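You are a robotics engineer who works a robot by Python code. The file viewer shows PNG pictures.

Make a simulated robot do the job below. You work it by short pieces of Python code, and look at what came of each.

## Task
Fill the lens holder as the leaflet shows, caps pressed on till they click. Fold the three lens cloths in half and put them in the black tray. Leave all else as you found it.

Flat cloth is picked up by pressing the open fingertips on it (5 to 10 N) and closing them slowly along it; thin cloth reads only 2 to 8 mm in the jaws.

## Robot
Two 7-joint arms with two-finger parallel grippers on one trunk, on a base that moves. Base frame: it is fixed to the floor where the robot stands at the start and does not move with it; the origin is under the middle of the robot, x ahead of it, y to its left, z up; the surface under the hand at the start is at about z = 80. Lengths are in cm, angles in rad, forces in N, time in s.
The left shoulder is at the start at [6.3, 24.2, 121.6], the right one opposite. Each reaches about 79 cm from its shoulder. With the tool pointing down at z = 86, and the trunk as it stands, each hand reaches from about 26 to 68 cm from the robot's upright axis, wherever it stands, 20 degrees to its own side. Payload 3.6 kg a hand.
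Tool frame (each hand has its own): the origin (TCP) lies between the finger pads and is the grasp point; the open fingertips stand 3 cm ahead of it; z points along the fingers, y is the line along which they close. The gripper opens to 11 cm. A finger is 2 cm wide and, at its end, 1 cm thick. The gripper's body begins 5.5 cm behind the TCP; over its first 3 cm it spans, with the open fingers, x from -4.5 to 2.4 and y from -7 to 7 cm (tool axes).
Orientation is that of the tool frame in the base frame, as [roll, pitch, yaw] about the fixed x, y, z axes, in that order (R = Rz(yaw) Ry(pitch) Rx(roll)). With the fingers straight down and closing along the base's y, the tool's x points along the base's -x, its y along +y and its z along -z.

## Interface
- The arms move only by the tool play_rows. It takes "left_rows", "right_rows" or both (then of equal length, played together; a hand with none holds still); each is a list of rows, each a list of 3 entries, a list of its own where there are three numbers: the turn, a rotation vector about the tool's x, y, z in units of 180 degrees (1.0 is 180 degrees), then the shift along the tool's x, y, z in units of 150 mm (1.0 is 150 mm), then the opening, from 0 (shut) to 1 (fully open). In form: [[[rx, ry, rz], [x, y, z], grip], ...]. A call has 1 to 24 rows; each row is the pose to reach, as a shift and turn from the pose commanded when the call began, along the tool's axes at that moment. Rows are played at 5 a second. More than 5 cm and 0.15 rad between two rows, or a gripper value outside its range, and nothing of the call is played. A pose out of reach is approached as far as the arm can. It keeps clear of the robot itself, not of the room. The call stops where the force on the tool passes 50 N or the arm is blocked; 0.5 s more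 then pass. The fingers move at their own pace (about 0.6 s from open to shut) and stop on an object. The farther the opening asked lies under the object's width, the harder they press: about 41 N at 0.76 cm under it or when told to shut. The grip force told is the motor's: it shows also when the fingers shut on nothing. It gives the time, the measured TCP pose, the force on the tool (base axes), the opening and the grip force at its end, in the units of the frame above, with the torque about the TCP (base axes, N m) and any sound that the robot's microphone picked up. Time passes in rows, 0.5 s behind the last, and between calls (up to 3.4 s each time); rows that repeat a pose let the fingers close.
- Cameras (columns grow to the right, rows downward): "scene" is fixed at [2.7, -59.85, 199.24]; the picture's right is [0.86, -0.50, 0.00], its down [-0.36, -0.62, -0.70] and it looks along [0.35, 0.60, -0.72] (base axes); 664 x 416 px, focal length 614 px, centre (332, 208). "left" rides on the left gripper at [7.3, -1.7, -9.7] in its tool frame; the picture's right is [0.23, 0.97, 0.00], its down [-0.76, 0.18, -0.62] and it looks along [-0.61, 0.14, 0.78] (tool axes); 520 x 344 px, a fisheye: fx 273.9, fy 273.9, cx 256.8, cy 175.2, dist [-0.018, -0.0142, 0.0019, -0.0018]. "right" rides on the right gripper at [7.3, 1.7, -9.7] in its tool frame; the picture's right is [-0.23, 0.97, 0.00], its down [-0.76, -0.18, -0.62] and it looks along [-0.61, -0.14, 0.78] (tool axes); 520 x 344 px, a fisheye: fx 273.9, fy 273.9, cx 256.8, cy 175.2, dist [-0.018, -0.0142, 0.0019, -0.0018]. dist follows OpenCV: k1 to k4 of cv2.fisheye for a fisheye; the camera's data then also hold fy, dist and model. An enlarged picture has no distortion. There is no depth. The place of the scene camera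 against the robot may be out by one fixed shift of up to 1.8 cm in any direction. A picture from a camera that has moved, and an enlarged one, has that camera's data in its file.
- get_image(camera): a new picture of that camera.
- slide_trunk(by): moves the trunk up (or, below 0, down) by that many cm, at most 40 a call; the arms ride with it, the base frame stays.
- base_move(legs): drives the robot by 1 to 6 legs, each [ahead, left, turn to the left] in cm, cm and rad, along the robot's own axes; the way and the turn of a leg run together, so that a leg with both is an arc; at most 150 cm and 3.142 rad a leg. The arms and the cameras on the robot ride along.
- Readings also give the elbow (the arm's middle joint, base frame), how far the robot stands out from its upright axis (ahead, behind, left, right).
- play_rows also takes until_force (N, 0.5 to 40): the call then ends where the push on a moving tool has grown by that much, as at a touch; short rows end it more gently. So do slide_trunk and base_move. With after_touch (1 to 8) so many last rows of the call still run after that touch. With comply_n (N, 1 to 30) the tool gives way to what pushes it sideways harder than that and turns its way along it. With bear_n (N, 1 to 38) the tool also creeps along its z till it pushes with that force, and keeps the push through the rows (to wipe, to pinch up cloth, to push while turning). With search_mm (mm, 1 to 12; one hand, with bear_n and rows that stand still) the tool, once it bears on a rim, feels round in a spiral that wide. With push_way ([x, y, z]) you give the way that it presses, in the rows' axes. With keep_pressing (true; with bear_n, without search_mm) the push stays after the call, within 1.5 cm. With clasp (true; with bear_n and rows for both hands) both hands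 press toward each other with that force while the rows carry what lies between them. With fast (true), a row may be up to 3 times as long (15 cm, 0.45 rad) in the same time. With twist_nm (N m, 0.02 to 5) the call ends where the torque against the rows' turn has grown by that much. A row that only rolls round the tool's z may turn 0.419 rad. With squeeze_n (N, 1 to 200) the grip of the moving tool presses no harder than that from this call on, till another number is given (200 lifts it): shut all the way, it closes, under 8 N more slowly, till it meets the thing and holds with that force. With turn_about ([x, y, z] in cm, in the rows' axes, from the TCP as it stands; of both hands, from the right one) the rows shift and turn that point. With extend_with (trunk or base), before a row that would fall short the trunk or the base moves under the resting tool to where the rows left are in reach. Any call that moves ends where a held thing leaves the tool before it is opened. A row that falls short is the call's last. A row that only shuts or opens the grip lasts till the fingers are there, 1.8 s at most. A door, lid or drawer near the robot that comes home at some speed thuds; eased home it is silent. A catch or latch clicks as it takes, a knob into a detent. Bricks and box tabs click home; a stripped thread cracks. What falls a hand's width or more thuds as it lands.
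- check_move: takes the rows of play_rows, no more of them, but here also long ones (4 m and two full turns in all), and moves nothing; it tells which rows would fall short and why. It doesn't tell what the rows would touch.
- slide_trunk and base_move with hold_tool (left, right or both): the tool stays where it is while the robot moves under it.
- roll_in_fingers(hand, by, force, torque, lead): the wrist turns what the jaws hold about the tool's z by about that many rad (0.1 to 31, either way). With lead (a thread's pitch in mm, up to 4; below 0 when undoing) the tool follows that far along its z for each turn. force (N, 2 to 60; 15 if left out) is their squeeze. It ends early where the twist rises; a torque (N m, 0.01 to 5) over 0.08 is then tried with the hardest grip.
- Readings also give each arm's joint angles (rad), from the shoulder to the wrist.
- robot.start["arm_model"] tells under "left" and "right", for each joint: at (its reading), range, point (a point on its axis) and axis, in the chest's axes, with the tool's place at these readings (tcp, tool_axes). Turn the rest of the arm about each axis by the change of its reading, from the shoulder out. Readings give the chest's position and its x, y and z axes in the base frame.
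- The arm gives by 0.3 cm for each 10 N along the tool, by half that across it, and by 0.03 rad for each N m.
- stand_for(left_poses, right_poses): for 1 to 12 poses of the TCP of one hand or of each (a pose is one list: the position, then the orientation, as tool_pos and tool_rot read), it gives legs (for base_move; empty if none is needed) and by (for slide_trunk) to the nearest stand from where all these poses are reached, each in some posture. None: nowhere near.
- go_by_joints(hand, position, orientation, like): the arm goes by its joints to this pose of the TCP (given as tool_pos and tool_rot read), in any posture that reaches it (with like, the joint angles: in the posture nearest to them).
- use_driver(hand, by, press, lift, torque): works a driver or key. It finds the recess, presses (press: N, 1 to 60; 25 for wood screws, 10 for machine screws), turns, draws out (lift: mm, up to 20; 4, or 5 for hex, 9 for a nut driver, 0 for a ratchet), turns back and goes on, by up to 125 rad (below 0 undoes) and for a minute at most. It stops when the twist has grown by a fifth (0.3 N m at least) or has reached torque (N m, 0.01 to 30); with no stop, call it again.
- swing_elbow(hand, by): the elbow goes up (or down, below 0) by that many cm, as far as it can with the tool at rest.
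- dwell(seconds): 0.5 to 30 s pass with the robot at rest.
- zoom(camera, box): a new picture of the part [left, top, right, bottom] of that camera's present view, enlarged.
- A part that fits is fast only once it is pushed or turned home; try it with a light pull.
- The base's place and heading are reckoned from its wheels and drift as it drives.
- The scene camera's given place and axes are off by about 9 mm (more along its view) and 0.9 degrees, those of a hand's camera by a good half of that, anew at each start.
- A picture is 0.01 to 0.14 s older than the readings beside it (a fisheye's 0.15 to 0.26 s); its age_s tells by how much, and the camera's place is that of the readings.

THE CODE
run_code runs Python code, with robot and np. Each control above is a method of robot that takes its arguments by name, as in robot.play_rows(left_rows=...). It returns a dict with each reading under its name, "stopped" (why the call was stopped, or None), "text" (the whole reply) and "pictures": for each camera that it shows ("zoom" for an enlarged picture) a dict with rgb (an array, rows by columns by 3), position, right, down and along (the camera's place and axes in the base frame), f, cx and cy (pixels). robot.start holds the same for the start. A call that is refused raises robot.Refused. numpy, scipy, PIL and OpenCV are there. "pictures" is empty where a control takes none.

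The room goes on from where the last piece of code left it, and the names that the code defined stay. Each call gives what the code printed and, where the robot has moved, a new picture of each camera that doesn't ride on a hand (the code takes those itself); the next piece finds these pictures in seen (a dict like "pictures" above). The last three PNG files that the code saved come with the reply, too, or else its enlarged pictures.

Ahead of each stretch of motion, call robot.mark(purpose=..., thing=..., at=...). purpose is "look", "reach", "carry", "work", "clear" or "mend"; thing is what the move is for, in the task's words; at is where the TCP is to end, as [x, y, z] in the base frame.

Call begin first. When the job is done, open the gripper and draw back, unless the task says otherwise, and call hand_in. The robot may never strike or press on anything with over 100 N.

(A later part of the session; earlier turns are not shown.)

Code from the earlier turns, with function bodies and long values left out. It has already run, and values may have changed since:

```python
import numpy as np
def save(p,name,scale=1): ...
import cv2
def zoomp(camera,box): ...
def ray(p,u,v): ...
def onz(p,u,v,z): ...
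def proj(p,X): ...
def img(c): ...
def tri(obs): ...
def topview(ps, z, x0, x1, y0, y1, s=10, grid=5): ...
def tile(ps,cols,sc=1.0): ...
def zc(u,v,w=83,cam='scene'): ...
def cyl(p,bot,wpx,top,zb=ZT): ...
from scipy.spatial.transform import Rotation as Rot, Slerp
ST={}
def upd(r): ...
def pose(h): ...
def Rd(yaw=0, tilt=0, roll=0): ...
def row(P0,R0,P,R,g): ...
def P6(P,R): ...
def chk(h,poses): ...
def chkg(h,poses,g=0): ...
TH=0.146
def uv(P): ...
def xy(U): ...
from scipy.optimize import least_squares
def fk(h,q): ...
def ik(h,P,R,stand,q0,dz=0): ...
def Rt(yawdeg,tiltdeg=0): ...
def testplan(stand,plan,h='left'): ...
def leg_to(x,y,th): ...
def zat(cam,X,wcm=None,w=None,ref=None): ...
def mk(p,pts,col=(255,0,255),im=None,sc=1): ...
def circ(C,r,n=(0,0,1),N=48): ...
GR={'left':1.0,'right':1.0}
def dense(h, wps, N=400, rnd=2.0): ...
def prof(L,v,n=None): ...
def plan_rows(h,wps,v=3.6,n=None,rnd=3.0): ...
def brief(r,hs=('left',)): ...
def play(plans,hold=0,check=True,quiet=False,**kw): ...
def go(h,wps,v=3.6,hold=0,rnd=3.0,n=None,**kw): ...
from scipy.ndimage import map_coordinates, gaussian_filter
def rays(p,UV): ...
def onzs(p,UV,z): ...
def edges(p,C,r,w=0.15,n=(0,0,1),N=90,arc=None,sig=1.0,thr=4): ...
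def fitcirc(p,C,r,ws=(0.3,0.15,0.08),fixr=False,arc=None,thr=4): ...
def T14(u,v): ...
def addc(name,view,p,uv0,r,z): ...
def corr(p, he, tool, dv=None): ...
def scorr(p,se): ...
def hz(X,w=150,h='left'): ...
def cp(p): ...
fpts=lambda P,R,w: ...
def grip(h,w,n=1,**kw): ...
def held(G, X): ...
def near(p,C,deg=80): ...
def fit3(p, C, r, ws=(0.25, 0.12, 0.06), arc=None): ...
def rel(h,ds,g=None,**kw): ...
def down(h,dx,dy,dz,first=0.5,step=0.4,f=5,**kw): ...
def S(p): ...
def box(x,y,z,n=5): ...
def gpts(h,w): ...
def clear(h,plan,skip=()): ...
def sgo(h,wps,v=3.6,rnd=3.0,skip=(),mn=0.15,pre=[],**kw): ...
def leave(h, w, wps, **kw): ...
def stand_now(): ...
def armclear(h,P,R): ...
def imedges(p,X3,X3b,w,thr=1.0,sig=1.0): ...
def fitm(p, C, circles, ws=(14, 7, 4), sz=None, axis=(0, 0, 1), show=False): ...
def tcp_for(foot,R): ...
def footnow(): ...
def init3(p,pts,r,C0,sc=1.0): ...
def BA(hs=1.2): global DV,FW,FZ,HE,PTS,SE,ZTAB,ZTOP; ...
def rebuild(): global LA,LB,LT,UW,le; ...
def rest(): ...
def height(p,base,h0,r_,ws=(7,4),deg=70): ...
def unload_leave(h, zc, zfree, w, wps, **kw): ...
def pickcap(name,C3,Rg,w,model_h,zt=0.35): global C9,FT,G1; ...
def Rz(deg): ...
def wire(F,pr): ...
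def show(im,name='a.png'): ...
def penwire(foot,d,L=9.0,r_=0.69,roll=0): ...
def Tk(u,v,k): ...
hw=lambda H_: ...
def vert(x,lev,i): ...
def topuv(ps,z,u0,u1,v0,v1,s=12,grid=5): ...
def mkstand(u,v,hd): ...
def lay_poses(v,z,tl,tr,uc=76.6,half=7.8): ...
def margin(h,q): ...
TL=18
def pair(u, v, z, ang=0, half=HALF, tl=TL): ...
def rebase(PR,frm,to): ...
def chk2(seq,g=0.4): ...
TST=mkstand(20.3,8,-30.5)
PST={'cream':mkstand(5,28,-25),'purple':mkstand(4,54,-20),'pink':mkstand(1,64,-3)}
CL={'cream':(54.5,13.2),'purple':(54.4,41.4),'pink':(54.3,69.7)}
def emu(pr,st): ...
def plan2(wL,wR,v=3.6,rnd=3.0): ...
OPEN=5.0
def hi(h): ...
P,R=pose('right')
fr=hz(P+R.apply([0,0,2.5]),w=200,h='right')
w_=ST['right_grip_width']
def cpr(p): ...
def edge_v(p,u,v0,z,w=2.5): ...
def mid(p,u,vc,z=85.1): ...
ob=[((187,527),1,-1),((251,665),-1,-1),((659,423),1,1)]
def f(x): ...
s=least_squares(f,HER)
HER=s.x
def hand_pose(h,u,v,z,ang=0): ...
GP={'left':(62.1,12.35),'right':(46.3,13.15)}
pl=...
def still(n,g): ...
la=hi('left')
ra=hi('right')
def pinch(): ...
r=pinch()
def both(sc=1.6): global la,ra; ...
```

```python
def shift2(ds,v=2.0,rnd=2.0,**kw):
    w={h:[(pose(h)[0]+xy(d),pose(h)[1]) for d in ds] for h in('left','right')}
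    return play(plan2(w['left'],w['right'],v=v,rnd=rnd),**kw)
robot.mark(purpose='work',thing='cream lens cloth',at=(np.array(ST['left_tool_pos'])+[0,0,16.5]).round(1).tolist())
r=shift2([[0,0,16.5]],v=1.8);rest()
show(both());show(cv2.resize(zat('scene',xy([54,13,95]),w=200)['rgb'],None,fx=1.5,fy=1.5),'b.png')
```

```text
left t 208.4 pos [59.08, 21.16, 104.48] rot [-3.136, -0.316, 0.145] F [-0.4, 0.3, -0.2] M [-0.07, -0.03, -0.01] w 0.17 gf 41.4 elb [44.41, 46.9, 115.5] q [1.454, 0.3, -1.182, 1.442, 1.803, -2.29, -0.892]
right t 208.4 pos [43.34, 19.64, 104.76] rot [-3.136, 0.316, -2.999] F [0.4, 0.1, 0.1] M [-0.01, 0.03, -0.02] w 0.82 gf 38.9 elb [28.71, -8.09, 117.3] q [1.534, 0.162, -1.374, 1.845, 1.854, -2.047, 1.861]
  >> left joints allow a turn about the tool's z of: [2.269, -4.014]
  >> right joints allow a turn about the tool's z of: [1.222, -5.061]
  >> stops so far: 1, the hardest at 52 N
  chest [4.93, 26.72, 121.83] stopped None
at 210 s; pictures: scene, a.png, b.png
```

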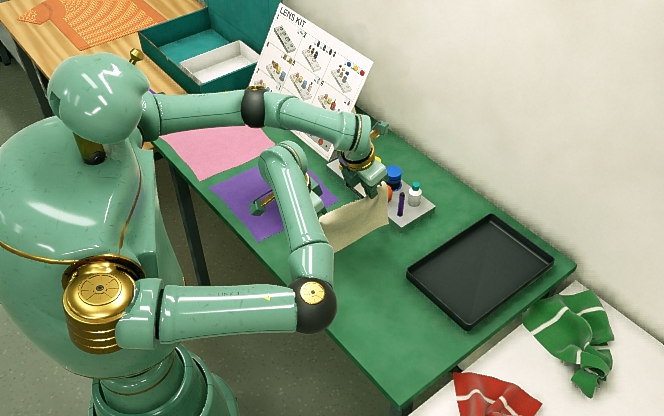

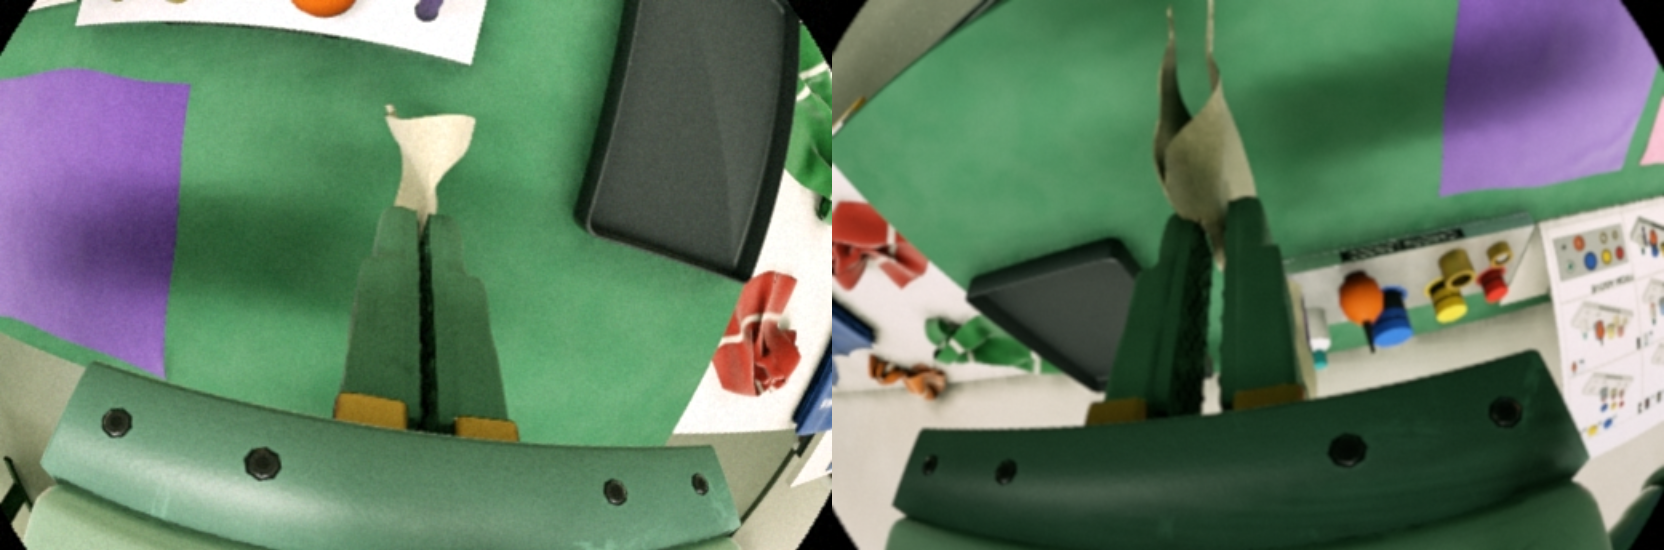

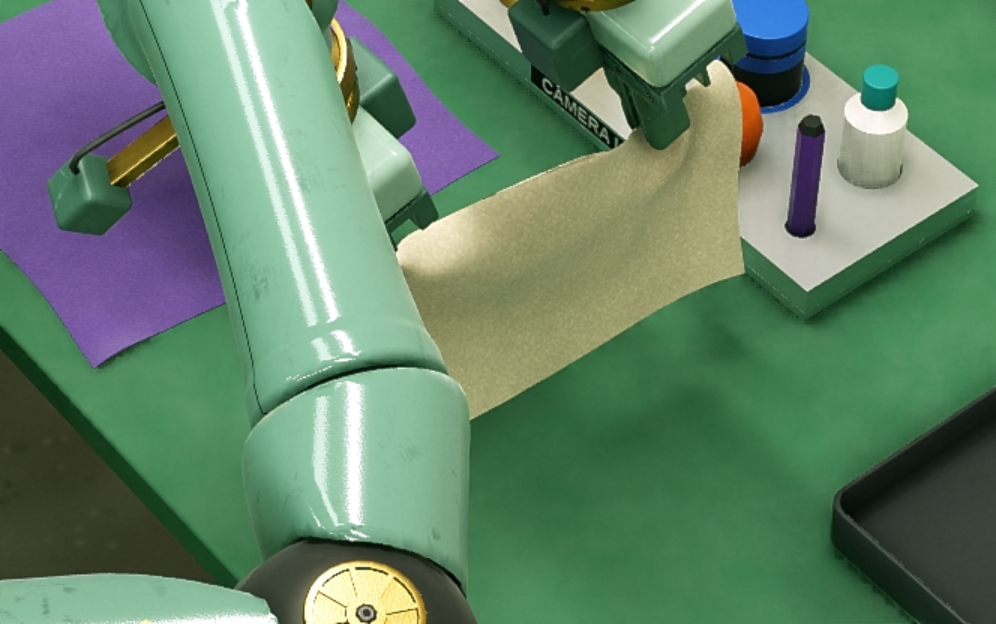

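```python
robot.mark(purpose='carry',thing='cream lens cloth',at=pair(76.6,-15.5,86)['left'][0].round(1).tolist())
r=upd(robot.base_move(legs=[leg_to(*TST)]));brief(r,('left','right'));print(r['robot x, y, heading'],TST);rest()
im=both(1.44)
print({h:uv(pose(h)[0]+pose(h)[1].apply([0,0,FZ])).round(1) for h in('left','right')})
show(tile([topuv(cp(la),87.5,50,100,-35,15,15),topuv(cpr(ra),87.5,50,100,-35,15,15),im[:,:749],im[:,749:]],2))
```

```text
left t 213.9 pos [76.39, -1.0, 104.49] rot [-3.136, -0.316, 0.058] F [-0.5, 0.1, -0.1] M [-0.02, -0.01, 0.02] w 0.17 gf 40.3 elb [64.11, 25.9, 115.51] q [1.454, 0.298, -1.182, 1.44, 1.801, -2.288, -0.892]
right t 213.9 pos [60.59, -1.1, 104.79] rot [-3.136, 0.316, -3.088] F [0.2, 0.0, 0.4] M [0.01, 0.04, -0.01] w 0.82 gf 38.8 elb [43.5, -27.51, 117.31] q [1.532, 0.162, -1.374, 1.845, 1.852, -2.047, 1.861]
  >> stops so far: 1, the hardest at 52 N
  chest [22.95, 9.39, 121.85] stopped None
[19.09, 10.92, -0.384] [np.float64(18.92017174424907), np.float64(10.868169172777865), np.float64(-0.38632542185827046)]
{'left': array([ 76.3, -12.2, 101.8]), 'right': array([ 60.7, -10. , 102.1])}
at 215 s; pictures: scene, a.png
```

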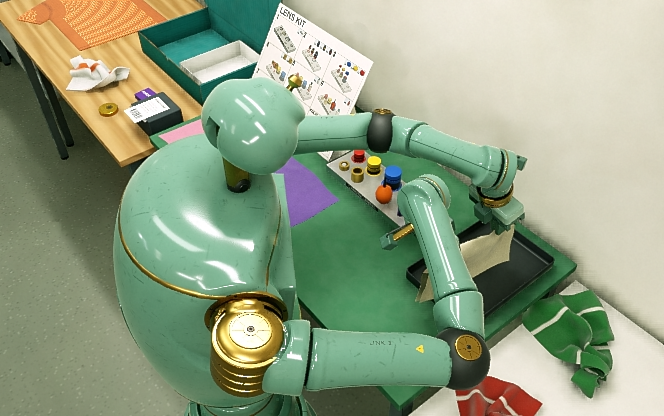

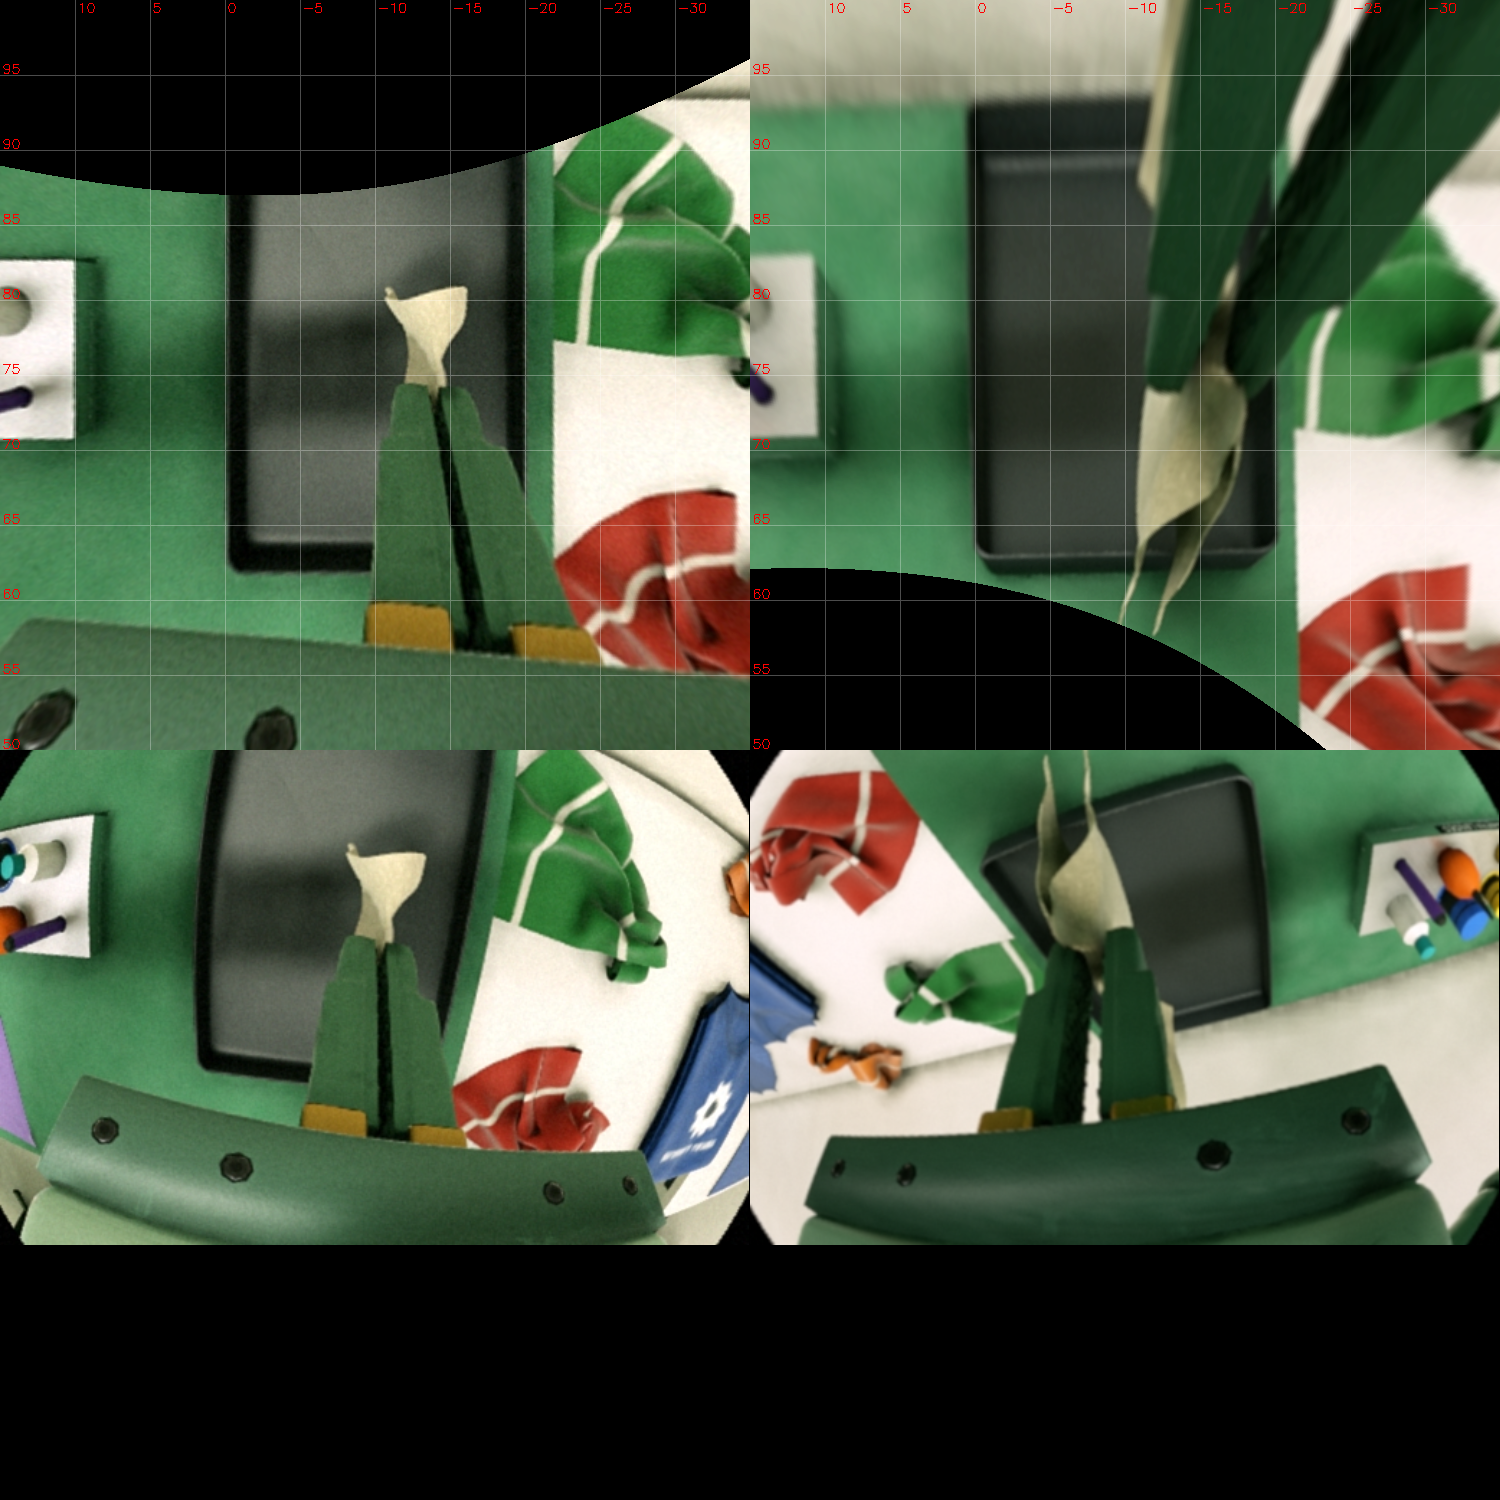

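```python
def tipmid(): return sum(uv(pose(h)[0]+pose(h)[1].apply([0,0,FZ])) for h in('left','right'))/2
def handyaw(): 
    x=pose('right')[1].apply([0,1,0]);return np.degrees(np.arctan2(x[1],x[0])-np.pi/2-TH)
def rigid2(keys,v=2.0,rnd=2.0,ease=True,dry=False,**kw):
    # keys: (u,v,z of the fingertips' midpoint, turn in degrees from now)
    c0=tipmid();K=np.array([np.r_[c0,0]]+[list(k) for k in keys],float);L=np.r_[0,np.cumsum(np.maximum(np.linalg.norm(np.diff(K[:,:3],axis=0),axis=1),abs(np.diff(K[:,3]))*.5))]
    N=400;t=np.linspace(0,L[-1],N);KK=np.stack([np.interp(t,L,K[:,j]) for j in range(4)],1);k=int(min(rnd/(L[-1]/N),N//3))
    if k>1 and len(keys)>1:
        ext=np.vstack([2*KK[0]-KK[k:0:-1],KK,2*KK[-1]-KK[-2:-k-2:-1]]);w=np.hanning(2*k+1);w/=w.sum();KK=np.stack([np.convolve(ext[:,j],w,'valid') for j in range(4)],1)
    f=np.clip(prof(L[-1],v)*L[-1],0,L[-1]);pl={}
    for h in('left','right'):
        P,R=pose(h);pl[h]=[]
        for x in f:
            kk=[np.interp(x,t,KK[:,j]) for j in range(4)];pl[h].append((xy(kk[:3])+Rz(kk[3]).apply(P-xy(c0)),Rz(kk[3])*R,GR[h]))
    if dry: return pl
    return play(pl,**kw)
print(tipmid(),handyaw())
dA=-handyaw()
r=rigid2([(76.0,-3.5,101.0,dA),(77.0,-2.2,98.0,dA)],v=2.0);rest()
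show(both());show(cv2.resize(zat('scene',xy([77,-6,91]),w=200)['rgb'],None,fx=1.5,fy=1.5),'b.png')
```

```text
[ 68.5128674  -11.11726975 101.95112183] -5.394132681884108
left t 217.3 pos [83.46, 9.72, 100.54] rot [-3.138, -0.321, 0.149] F [-0.5, 0.1, 0.0] M [-0.04, -0.03, -0.01] w 0.17 gf 40.8 elb [63.79, 33.61, 112.9] q [1.328, 0.534, -1.084, 1.433, 1.63, -2.126, -1.157]
right t 217.3 pos [67.78, 8.09, 100.81] rot [-3.138, 0.318, -2.993] F [0.4, -0.2, 0.1] M [0.03, 0.03, 0.0] w 0.82 gf 38.7 elb [46.09, -16.61, 114.5] q [1.429, -0.195, -1.36, 1.33, 1.609, -1.904, 1.524]
  >> left joints allow a turn about the tool's z of: [1.745, -4.189]
  >> right joints allow a turn about the tool's z of: [1.396, -4.538]
  >> stops so far: 1, the hardest at 52 N
  chest [22.99, 9.38, 121.89] stopped None
at 218 s; pictures: scene, a.png, b.png
```

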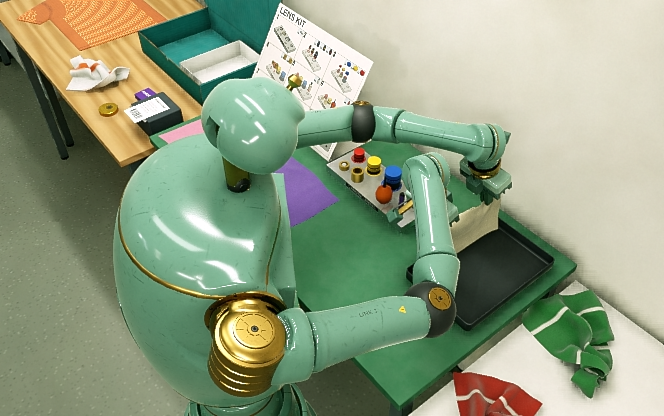

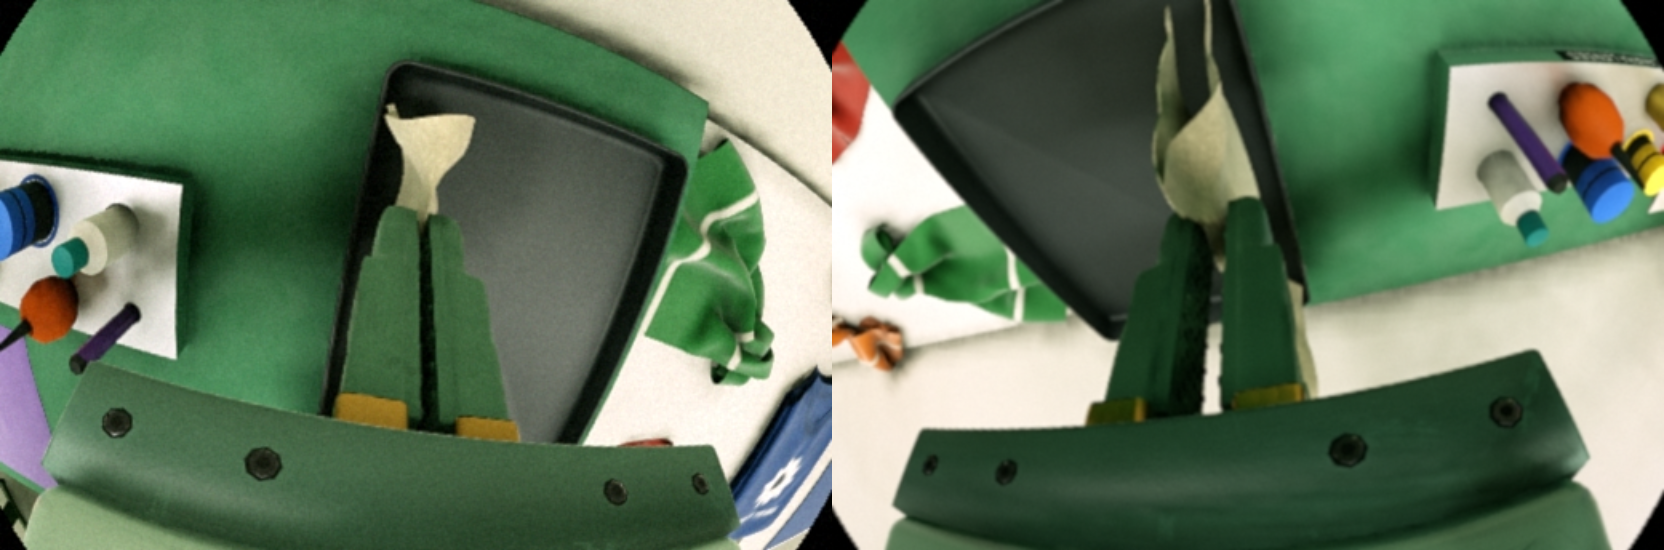

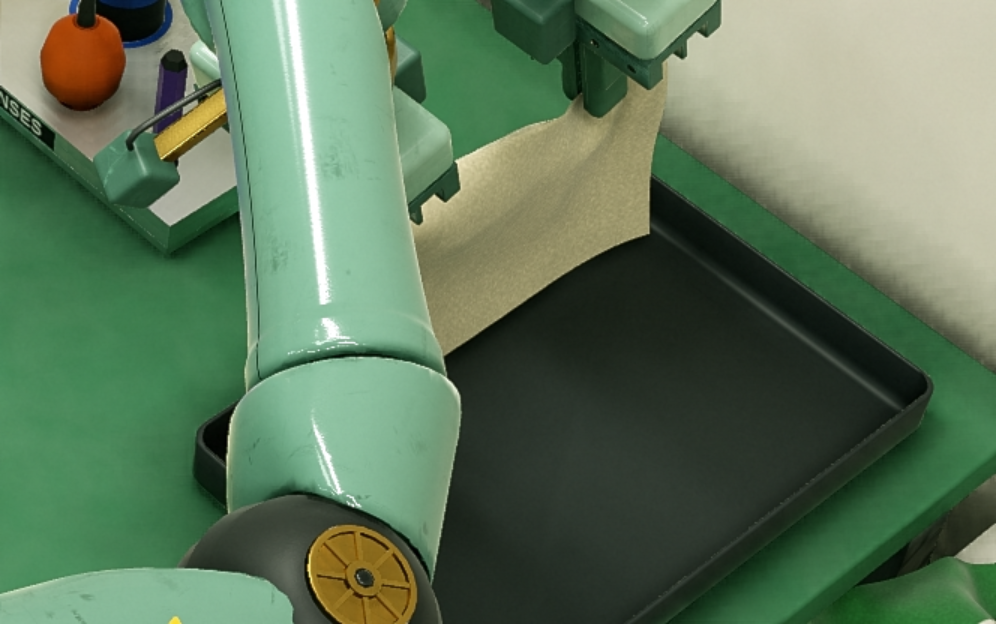

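```python
sv_=S(zat('scene',xy([77,-6,91]),w=200))
def onv(p,u_,v_,vv):
    d=uv(ray(p,u_,v_));o=uv(p['position']);return o+d*(vv-o[1])/d[1]
for q_ in((649,235),(590,259),(520,305),(450,351)): print(onv(sv_,*Tk(*q_,1.5),-2.6).round(1))
print(tipmid())
```

```text
[92.8 -2.6 82.7]
[88.  -2.6 84.2]
[82.8 -2.6 84.4]
[77.8 -2.6 84.5]
[76.973976   -2.1970731  98.03327535]
at 218 s; pictures: 520_zoom.png
```

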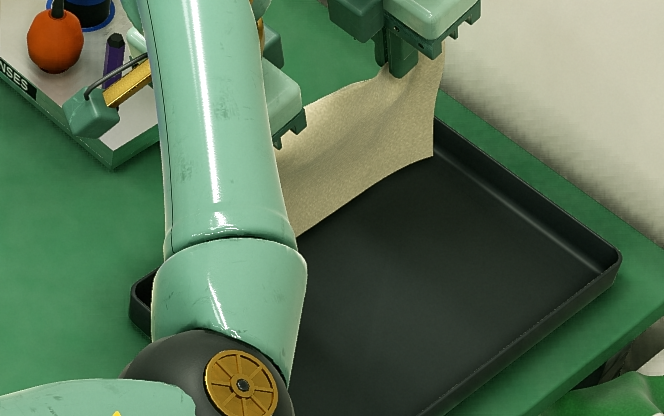

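```python
r=rigid2([(77.0,-3.2,96.7,0),(77.0,-7.2,94.2,0),(77.0,-13.6,87.9,0),(77.0,-14.5,86.9,0)],v=1.2,rnd=1.2);rest()
show(both());show(cv2.resize(zat('scene',xy([77,-10,87]),w=200)['rgb'],None,fx=1.5,fy=1.5),'b.png')
```

```text
left t 222.5 pos [85.32, -2.48, 89.41] rot [-3.138, -0.318, 0.15] F [-0.2, 0.1, 0.1] M [-0.03, 0.02, 0.0] w 0.17 gf 40.9 elb [60.5, 18.19, 111.29] q [1.318, 0.024, -1.166, 0.635, 1.232, -1.613, -1.527]
right t 222.5 pos [69.54, -4.0, 89.75] rot [-3.138, 0.318, -2.992] F [0.4, 0.0, 0.5] M [0.0, 0.04, -0.01] w 0.82 gf 38.9 elb [42.0, -24.11, 108.09] q [1.225, 0.08, -1.368, 1.339, 1.368, -1.628, 1.171]
  >> left joints allow a turn about the tool's z of: [1.396, -4.712]
  >> right joints allow a turn about the tool's z of: [2.094, -4.189]
  >> stops so far: 1, the hardest at 52 N
  chest [22.99, 9.35, 121.89] stopped None
at 223 s; pictures: scene, a.png, b.png
```

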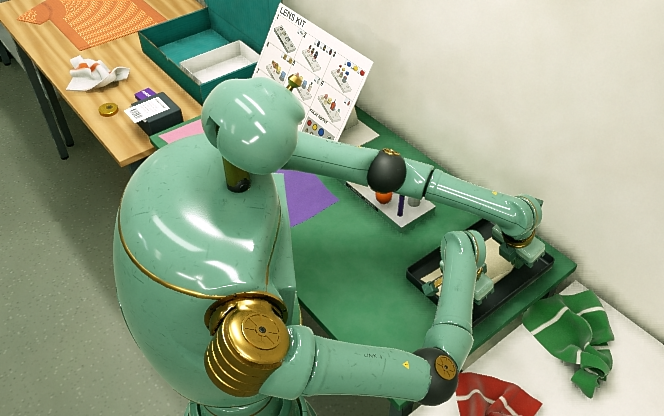

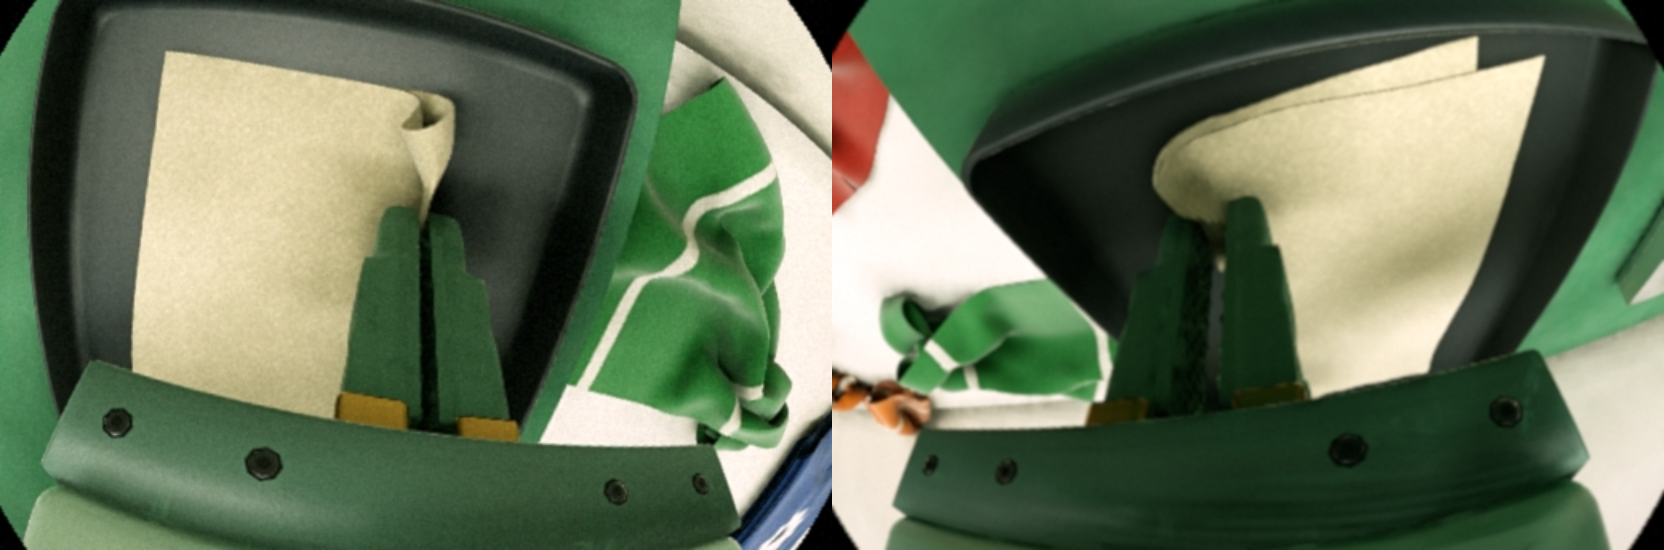

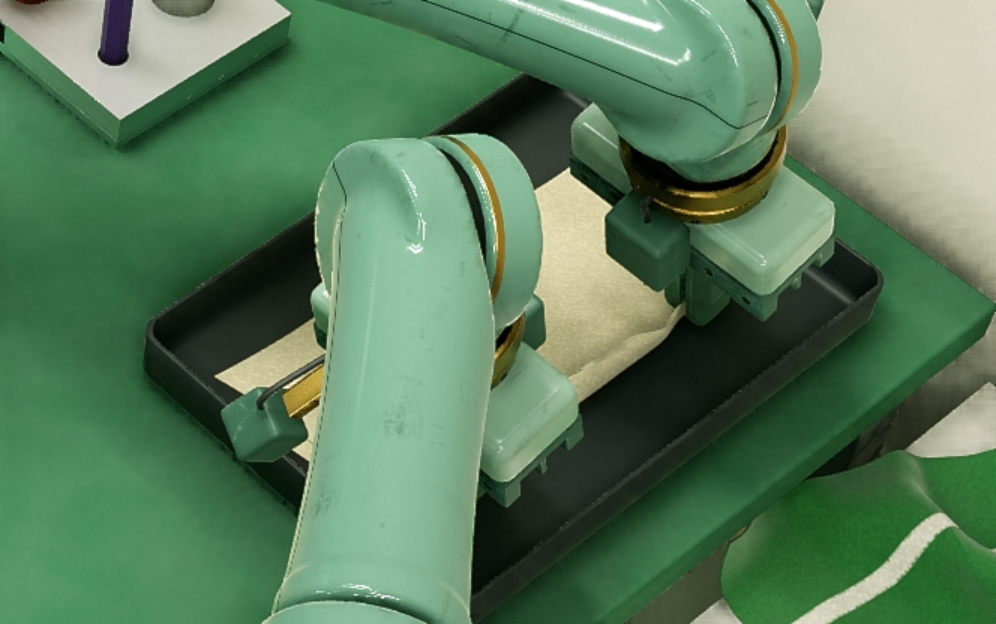

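```python
robot.mark(purpose='clear',thing='cream lens cloth',at=ST['left_tool_pos'])
def open2(w,n=4):
    rows=[[[0,0,0],[0,0,0],float(x/11)] for x in np.linspace(0.8,w,n)]
    r=upd(robot.play_rows(left_rows=rows,right_rows=rows));GR['left']=GR['right']=w/11;brief(r,('left','right'))
open2(4.0);rest()
show(both());show(cv2.resize(zat('scene',xy([77,-10,87]),w=200)['rgb'],None,fx=1.5,fy=1.5),'b.png')
```

```text
left t 224.4 pos [85.33, -2.5, 89.34] rot [-3.136, -0.316, 0.149] F [-0.2, 0.2, -0.1] M [-0.03, -0.03, 0.0] w 3.97 gf 0.0 elb [60.4, 17.99, 111.4] q [1.319, 0.019, -1.166, 0.62, 1.23, -1.607, -1.538]
right t 224.4 pos [69.5, -4.0, 89.8] rot [-3.138, 0.316, -2.992] F [0.4, -0.2, 0.5] M [0.02, 0.09, 0.01] w 4.03 gf 0.1 elb [42.0, -24.11, 108.09] q [1.227, 0.08, -1.368, 1.34, 1.372, -1.632, 1.175]
  >> left joints allow a turn about the tool's z of: [1.396, -4.712]
  >> right joints allow a turn about the tool's z of: [2.094, -4.189]
  >> stops so far: 1, the hardest at 52 N
  chest [22.99, 9.34, 121.89] stopped None
at 225 s; pictures: scene, a.png, b.png
```

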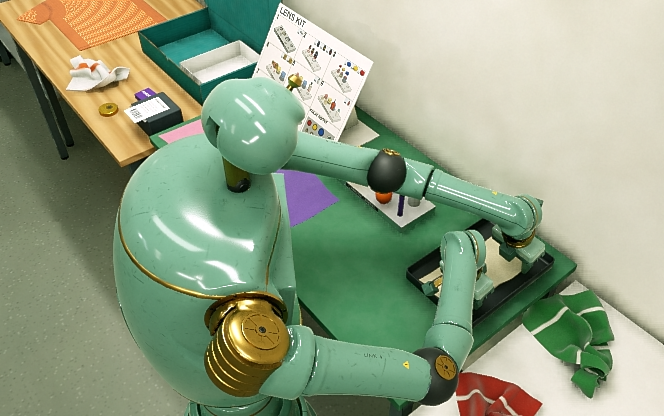

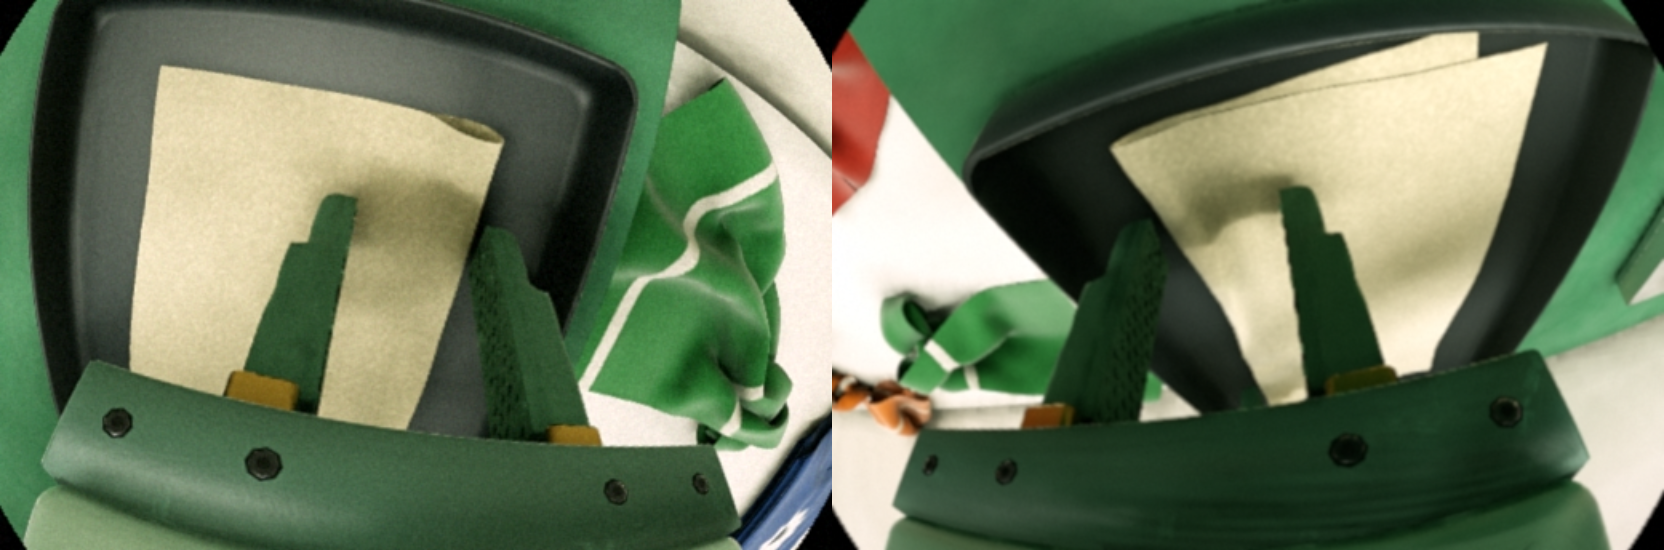

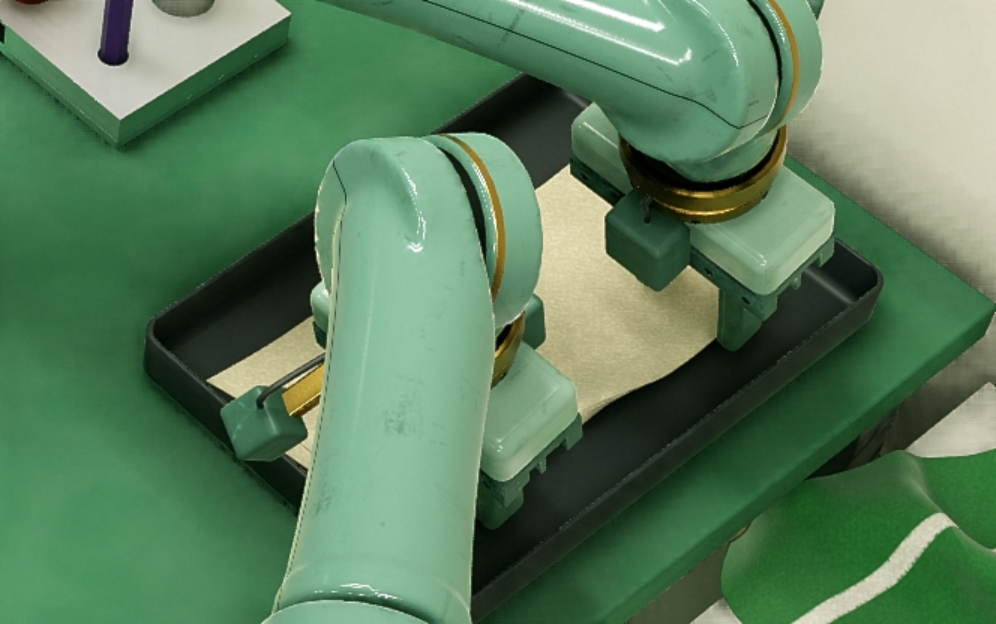

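```python
def to_cloth(n,legs=None):
    cur=stand_now();pre={h:rebase(p,PST[n],cur) for h,p in pair(*CL[n],98.0).items()}
    w={h:[(pose(h)[0]+[0,0,4.5],pose(h)[1],4.2),(*pre[h],OPEN)] for h in pre}
    r=play(plan2(w['left'],w['right'],v=3.0))
    robot.mark(purpose='reach',thing=n+' lens cloth',at=pair(*CL[n],85.6)['left'][0].round(1).tolist())
    r=upd(robot.base_move(legs=legs() if legs else [leg_to(*PST[n])]));brief(r,('left','right'));print(r['robot x, y, heading'],np.round(PST[n],3));rest()
    global la,ra
    la=hi('left');ra=hi('right');vc=CL[n][1]
    show(tile([topuv(cp(la),85.2,35,80,vc-22,vc+23,15),topuv(cpr(ra),85.4,35,80,vc-22,vc+23,15)],2))
    show(topuv(S(zat('scene',xy([77,-10,86]),w=190)),85.3,58,98,-28,8,22),'b.png')
to_cloth('purple')
vc=CL['purple'][1]-.4
for u in(64,62.1,60):mid(cp(la),u,vc,85.2)
for u in(45,46.3,48):mid(cpr(ra),u,vc+.6,85.4)
```

```text
left t 226.7 pos [76.07, -3.7, 100.61] rot [-3.142, -0.319, -0.031] F [-0.5, 0.2, -0.3] M [-0.04, -0.06, 0.0] w 4.86 gf 0.0 elb [62.68, 23.69, 111.92] q [1.332, 0.215, -1.11, 1.377, 1.602, -2.217, -1.061]
right t 226.7 pos [60.18, -3.2, 100.63] rot [-3.142, 0.318, 3.103] F [0.6, -0.2, 0.5] M [0.01, 0.1, 0.0] w 5.02 gf 0.1 elb [42.19, -29.0, 114.81] q [1.454, 0.223, -1.422, 1.881, 1.733, -1.998, 1.904]
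  >> left joints allow a turn about the tool's z of: [1.92, -4.014]
  >> right joints allow a turn about the tool's z of: [1.047, -5.061]
  >> stops so far: 1, the hardest at 52 N
  chest [22.99, 9.33, 121.87] stopped None
left t 230.0 pos [54.91, 49.46, 100.69] rot [3.139, -0.319, 0.14] F [-0.4, 0.4, -0.4] M [-0.05, -0.05, -0.01] w 4.86 gf 0.1 elb [37.23, 74.08, 111.98] q [1.332, 0.213, -1.108, 1.374, 1.604, -2.217, -1.061]
right t 230.0 pos [39.23, 47.29, 100.61] rot [-3.14, 0.316, -3.007] F [0.1, 0.0, 0.5] M [0.0, 0.04, 0.0] w 5.02 gf 0.0 elb [25.89, 18.8, 114.71] q [1.452, 0.223, -1.422, 1.878, 1.733, -1.998, 1.902]
  >> stops so far: 1, the hardest at 52 N
  chest [0.37, 53.3, 121.89] stopped None
[-3.56, 53.78, -0.215] [-3.899 54.007 -0.203]
u 64 edges 53.08 28.56 width 24.51 mid 40.82
u 62.1 edges 52.90 28.56 width 24.33 mid 40.73
u 60 edges 52.90 28.42 width 24.48 mid 40.66
u 45 edges 53.46 29.45 width 24.01 mid 41.46
u 46.3 edges 54.00 29.45 width 24.55 mid 41.73
u 48 edges 54.00 29.34 width 24.66 mid 41.67
at 231 s; pictures: scene, a.png, b.png
```

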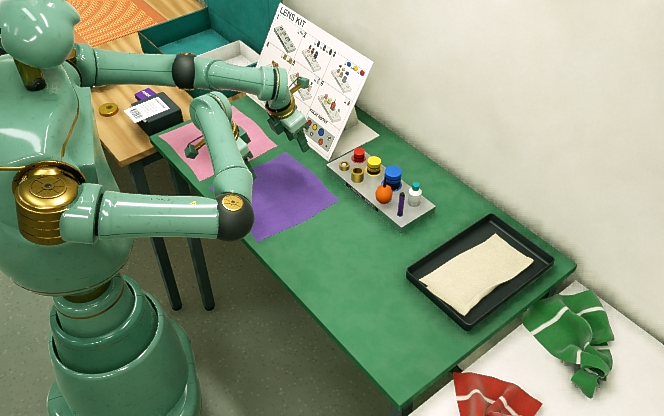

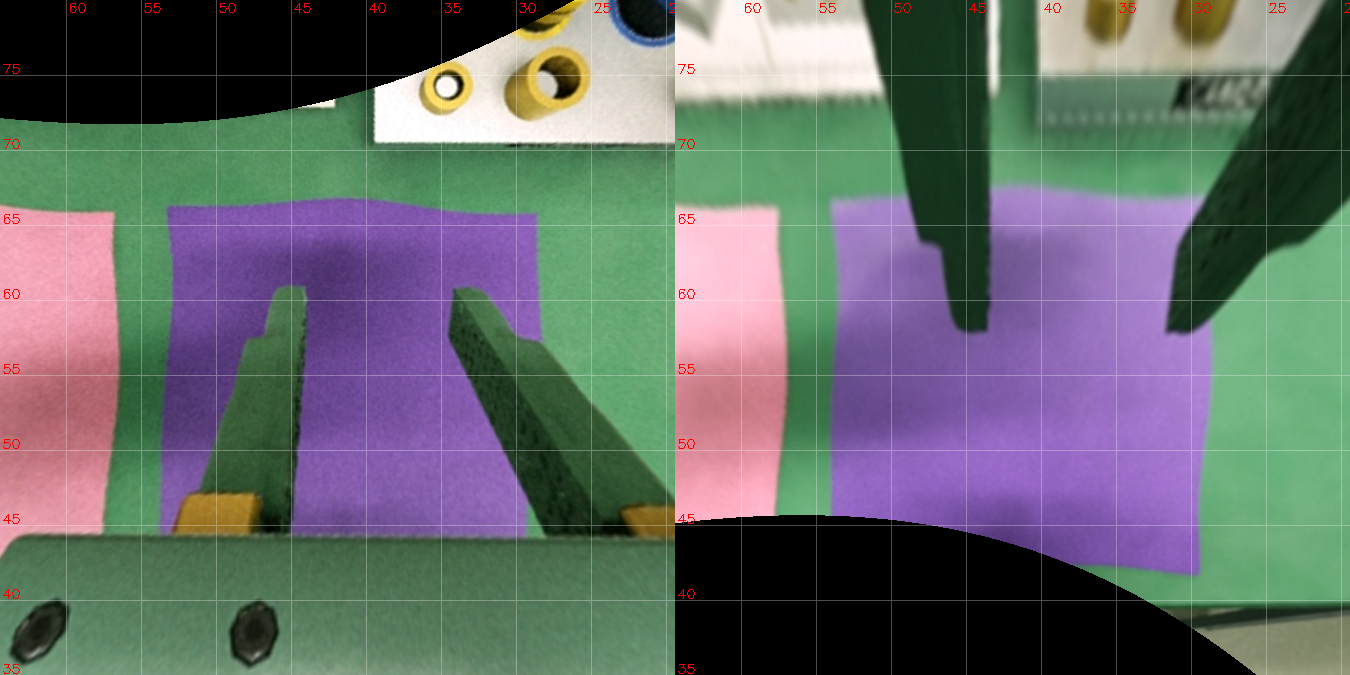

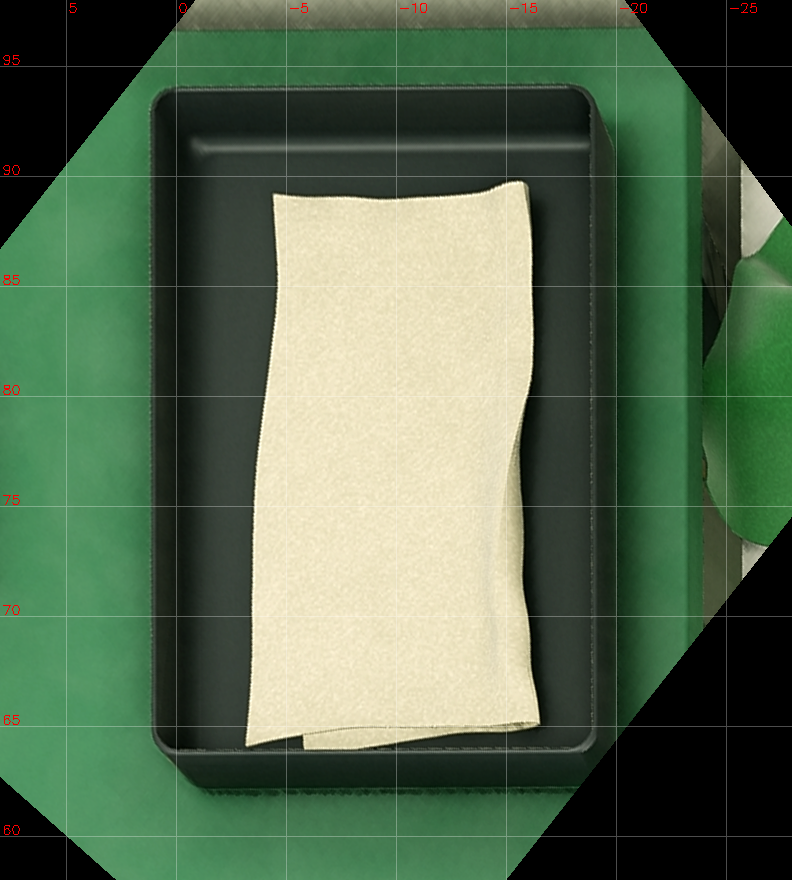

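```python
# how far the four corners of the cream cloth were from the jaws after the pinch (pixel picks from the earlier pictures)
def fakecam(ref,P,R):
    f=dict(ref);P5,R5=ref['tool'];dR=R*R5.inv();f['position']=np.array(P)+dR.apply(ref['position']-P5)
    for k_ in('right','down','along'):f[k_]=dR.apply(ref[k_])
    return f
fl=fakecam(cp(la),[58.95,21.12,88.26],Rot.from_euler('xyz',[3.14,-0.314,0.147]));fr_=fakecam(cpr(ra),[43.21,19.64,88.53],Rot.from_euler('xyz',[-3.14,0.319,-2.998]))
print('far grip',uv([58.95,21.12,0]),'before',[uv(onz(fl,*Tk(*q_,1.6),85.35)).round(1) for q_ in((103,58),(727,211))],'after',[uv(onz(fl,*Tk(*q_,1.6),85.35)).round(1) for q_ in((150,62),(699,203))])
print('near grip',uv([43.21,19.64,0]),'before',[uv(onz(fr_,*Tk(q_[0]-832,q_[1],1.6),85.6)).round(1) for q_ in((1595,61),(888,226))],'after',[uv(onz(fr_,*Tk(q_[0]-832,q_[1],1.6),85.6)).round(1) for q_ in((1550,58),(914,213))])
zs=[S(zat('scene',xy([u,-10,85.5]),w=90)) for u in(68,77,86)]
im=topuv(zs,85.4,61,93,-20,0,30,grid=0).astype(float);g=gaussian_filter(im.mean(2),4);g=np.clip((g-np.median(g[g>150]))*9+128,0,255).astype(np.uint8)
show(np.hstack([im.astype(np.uint8),np.dstack([g]*3)]))
```

```text
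far grip [61.39540311 12.31914677  0.        ] before [array([66.5, 24.5, 85.4]), array([66.2,  0.2, 85.4])] after [array([66.4, 22.3, 85.4]), array([66.1,  1.9, 85.4])]
near grip [45.60754909 13.14477713  0.        ] before [array([41.9, 25.6, 85.6]), array([42.1,  1.4, 85.6])] after [array([41.8, 23.7, 85.6]), array([42.1,  3.2, 85.6])]
at 231 s; pictures: a.png
```

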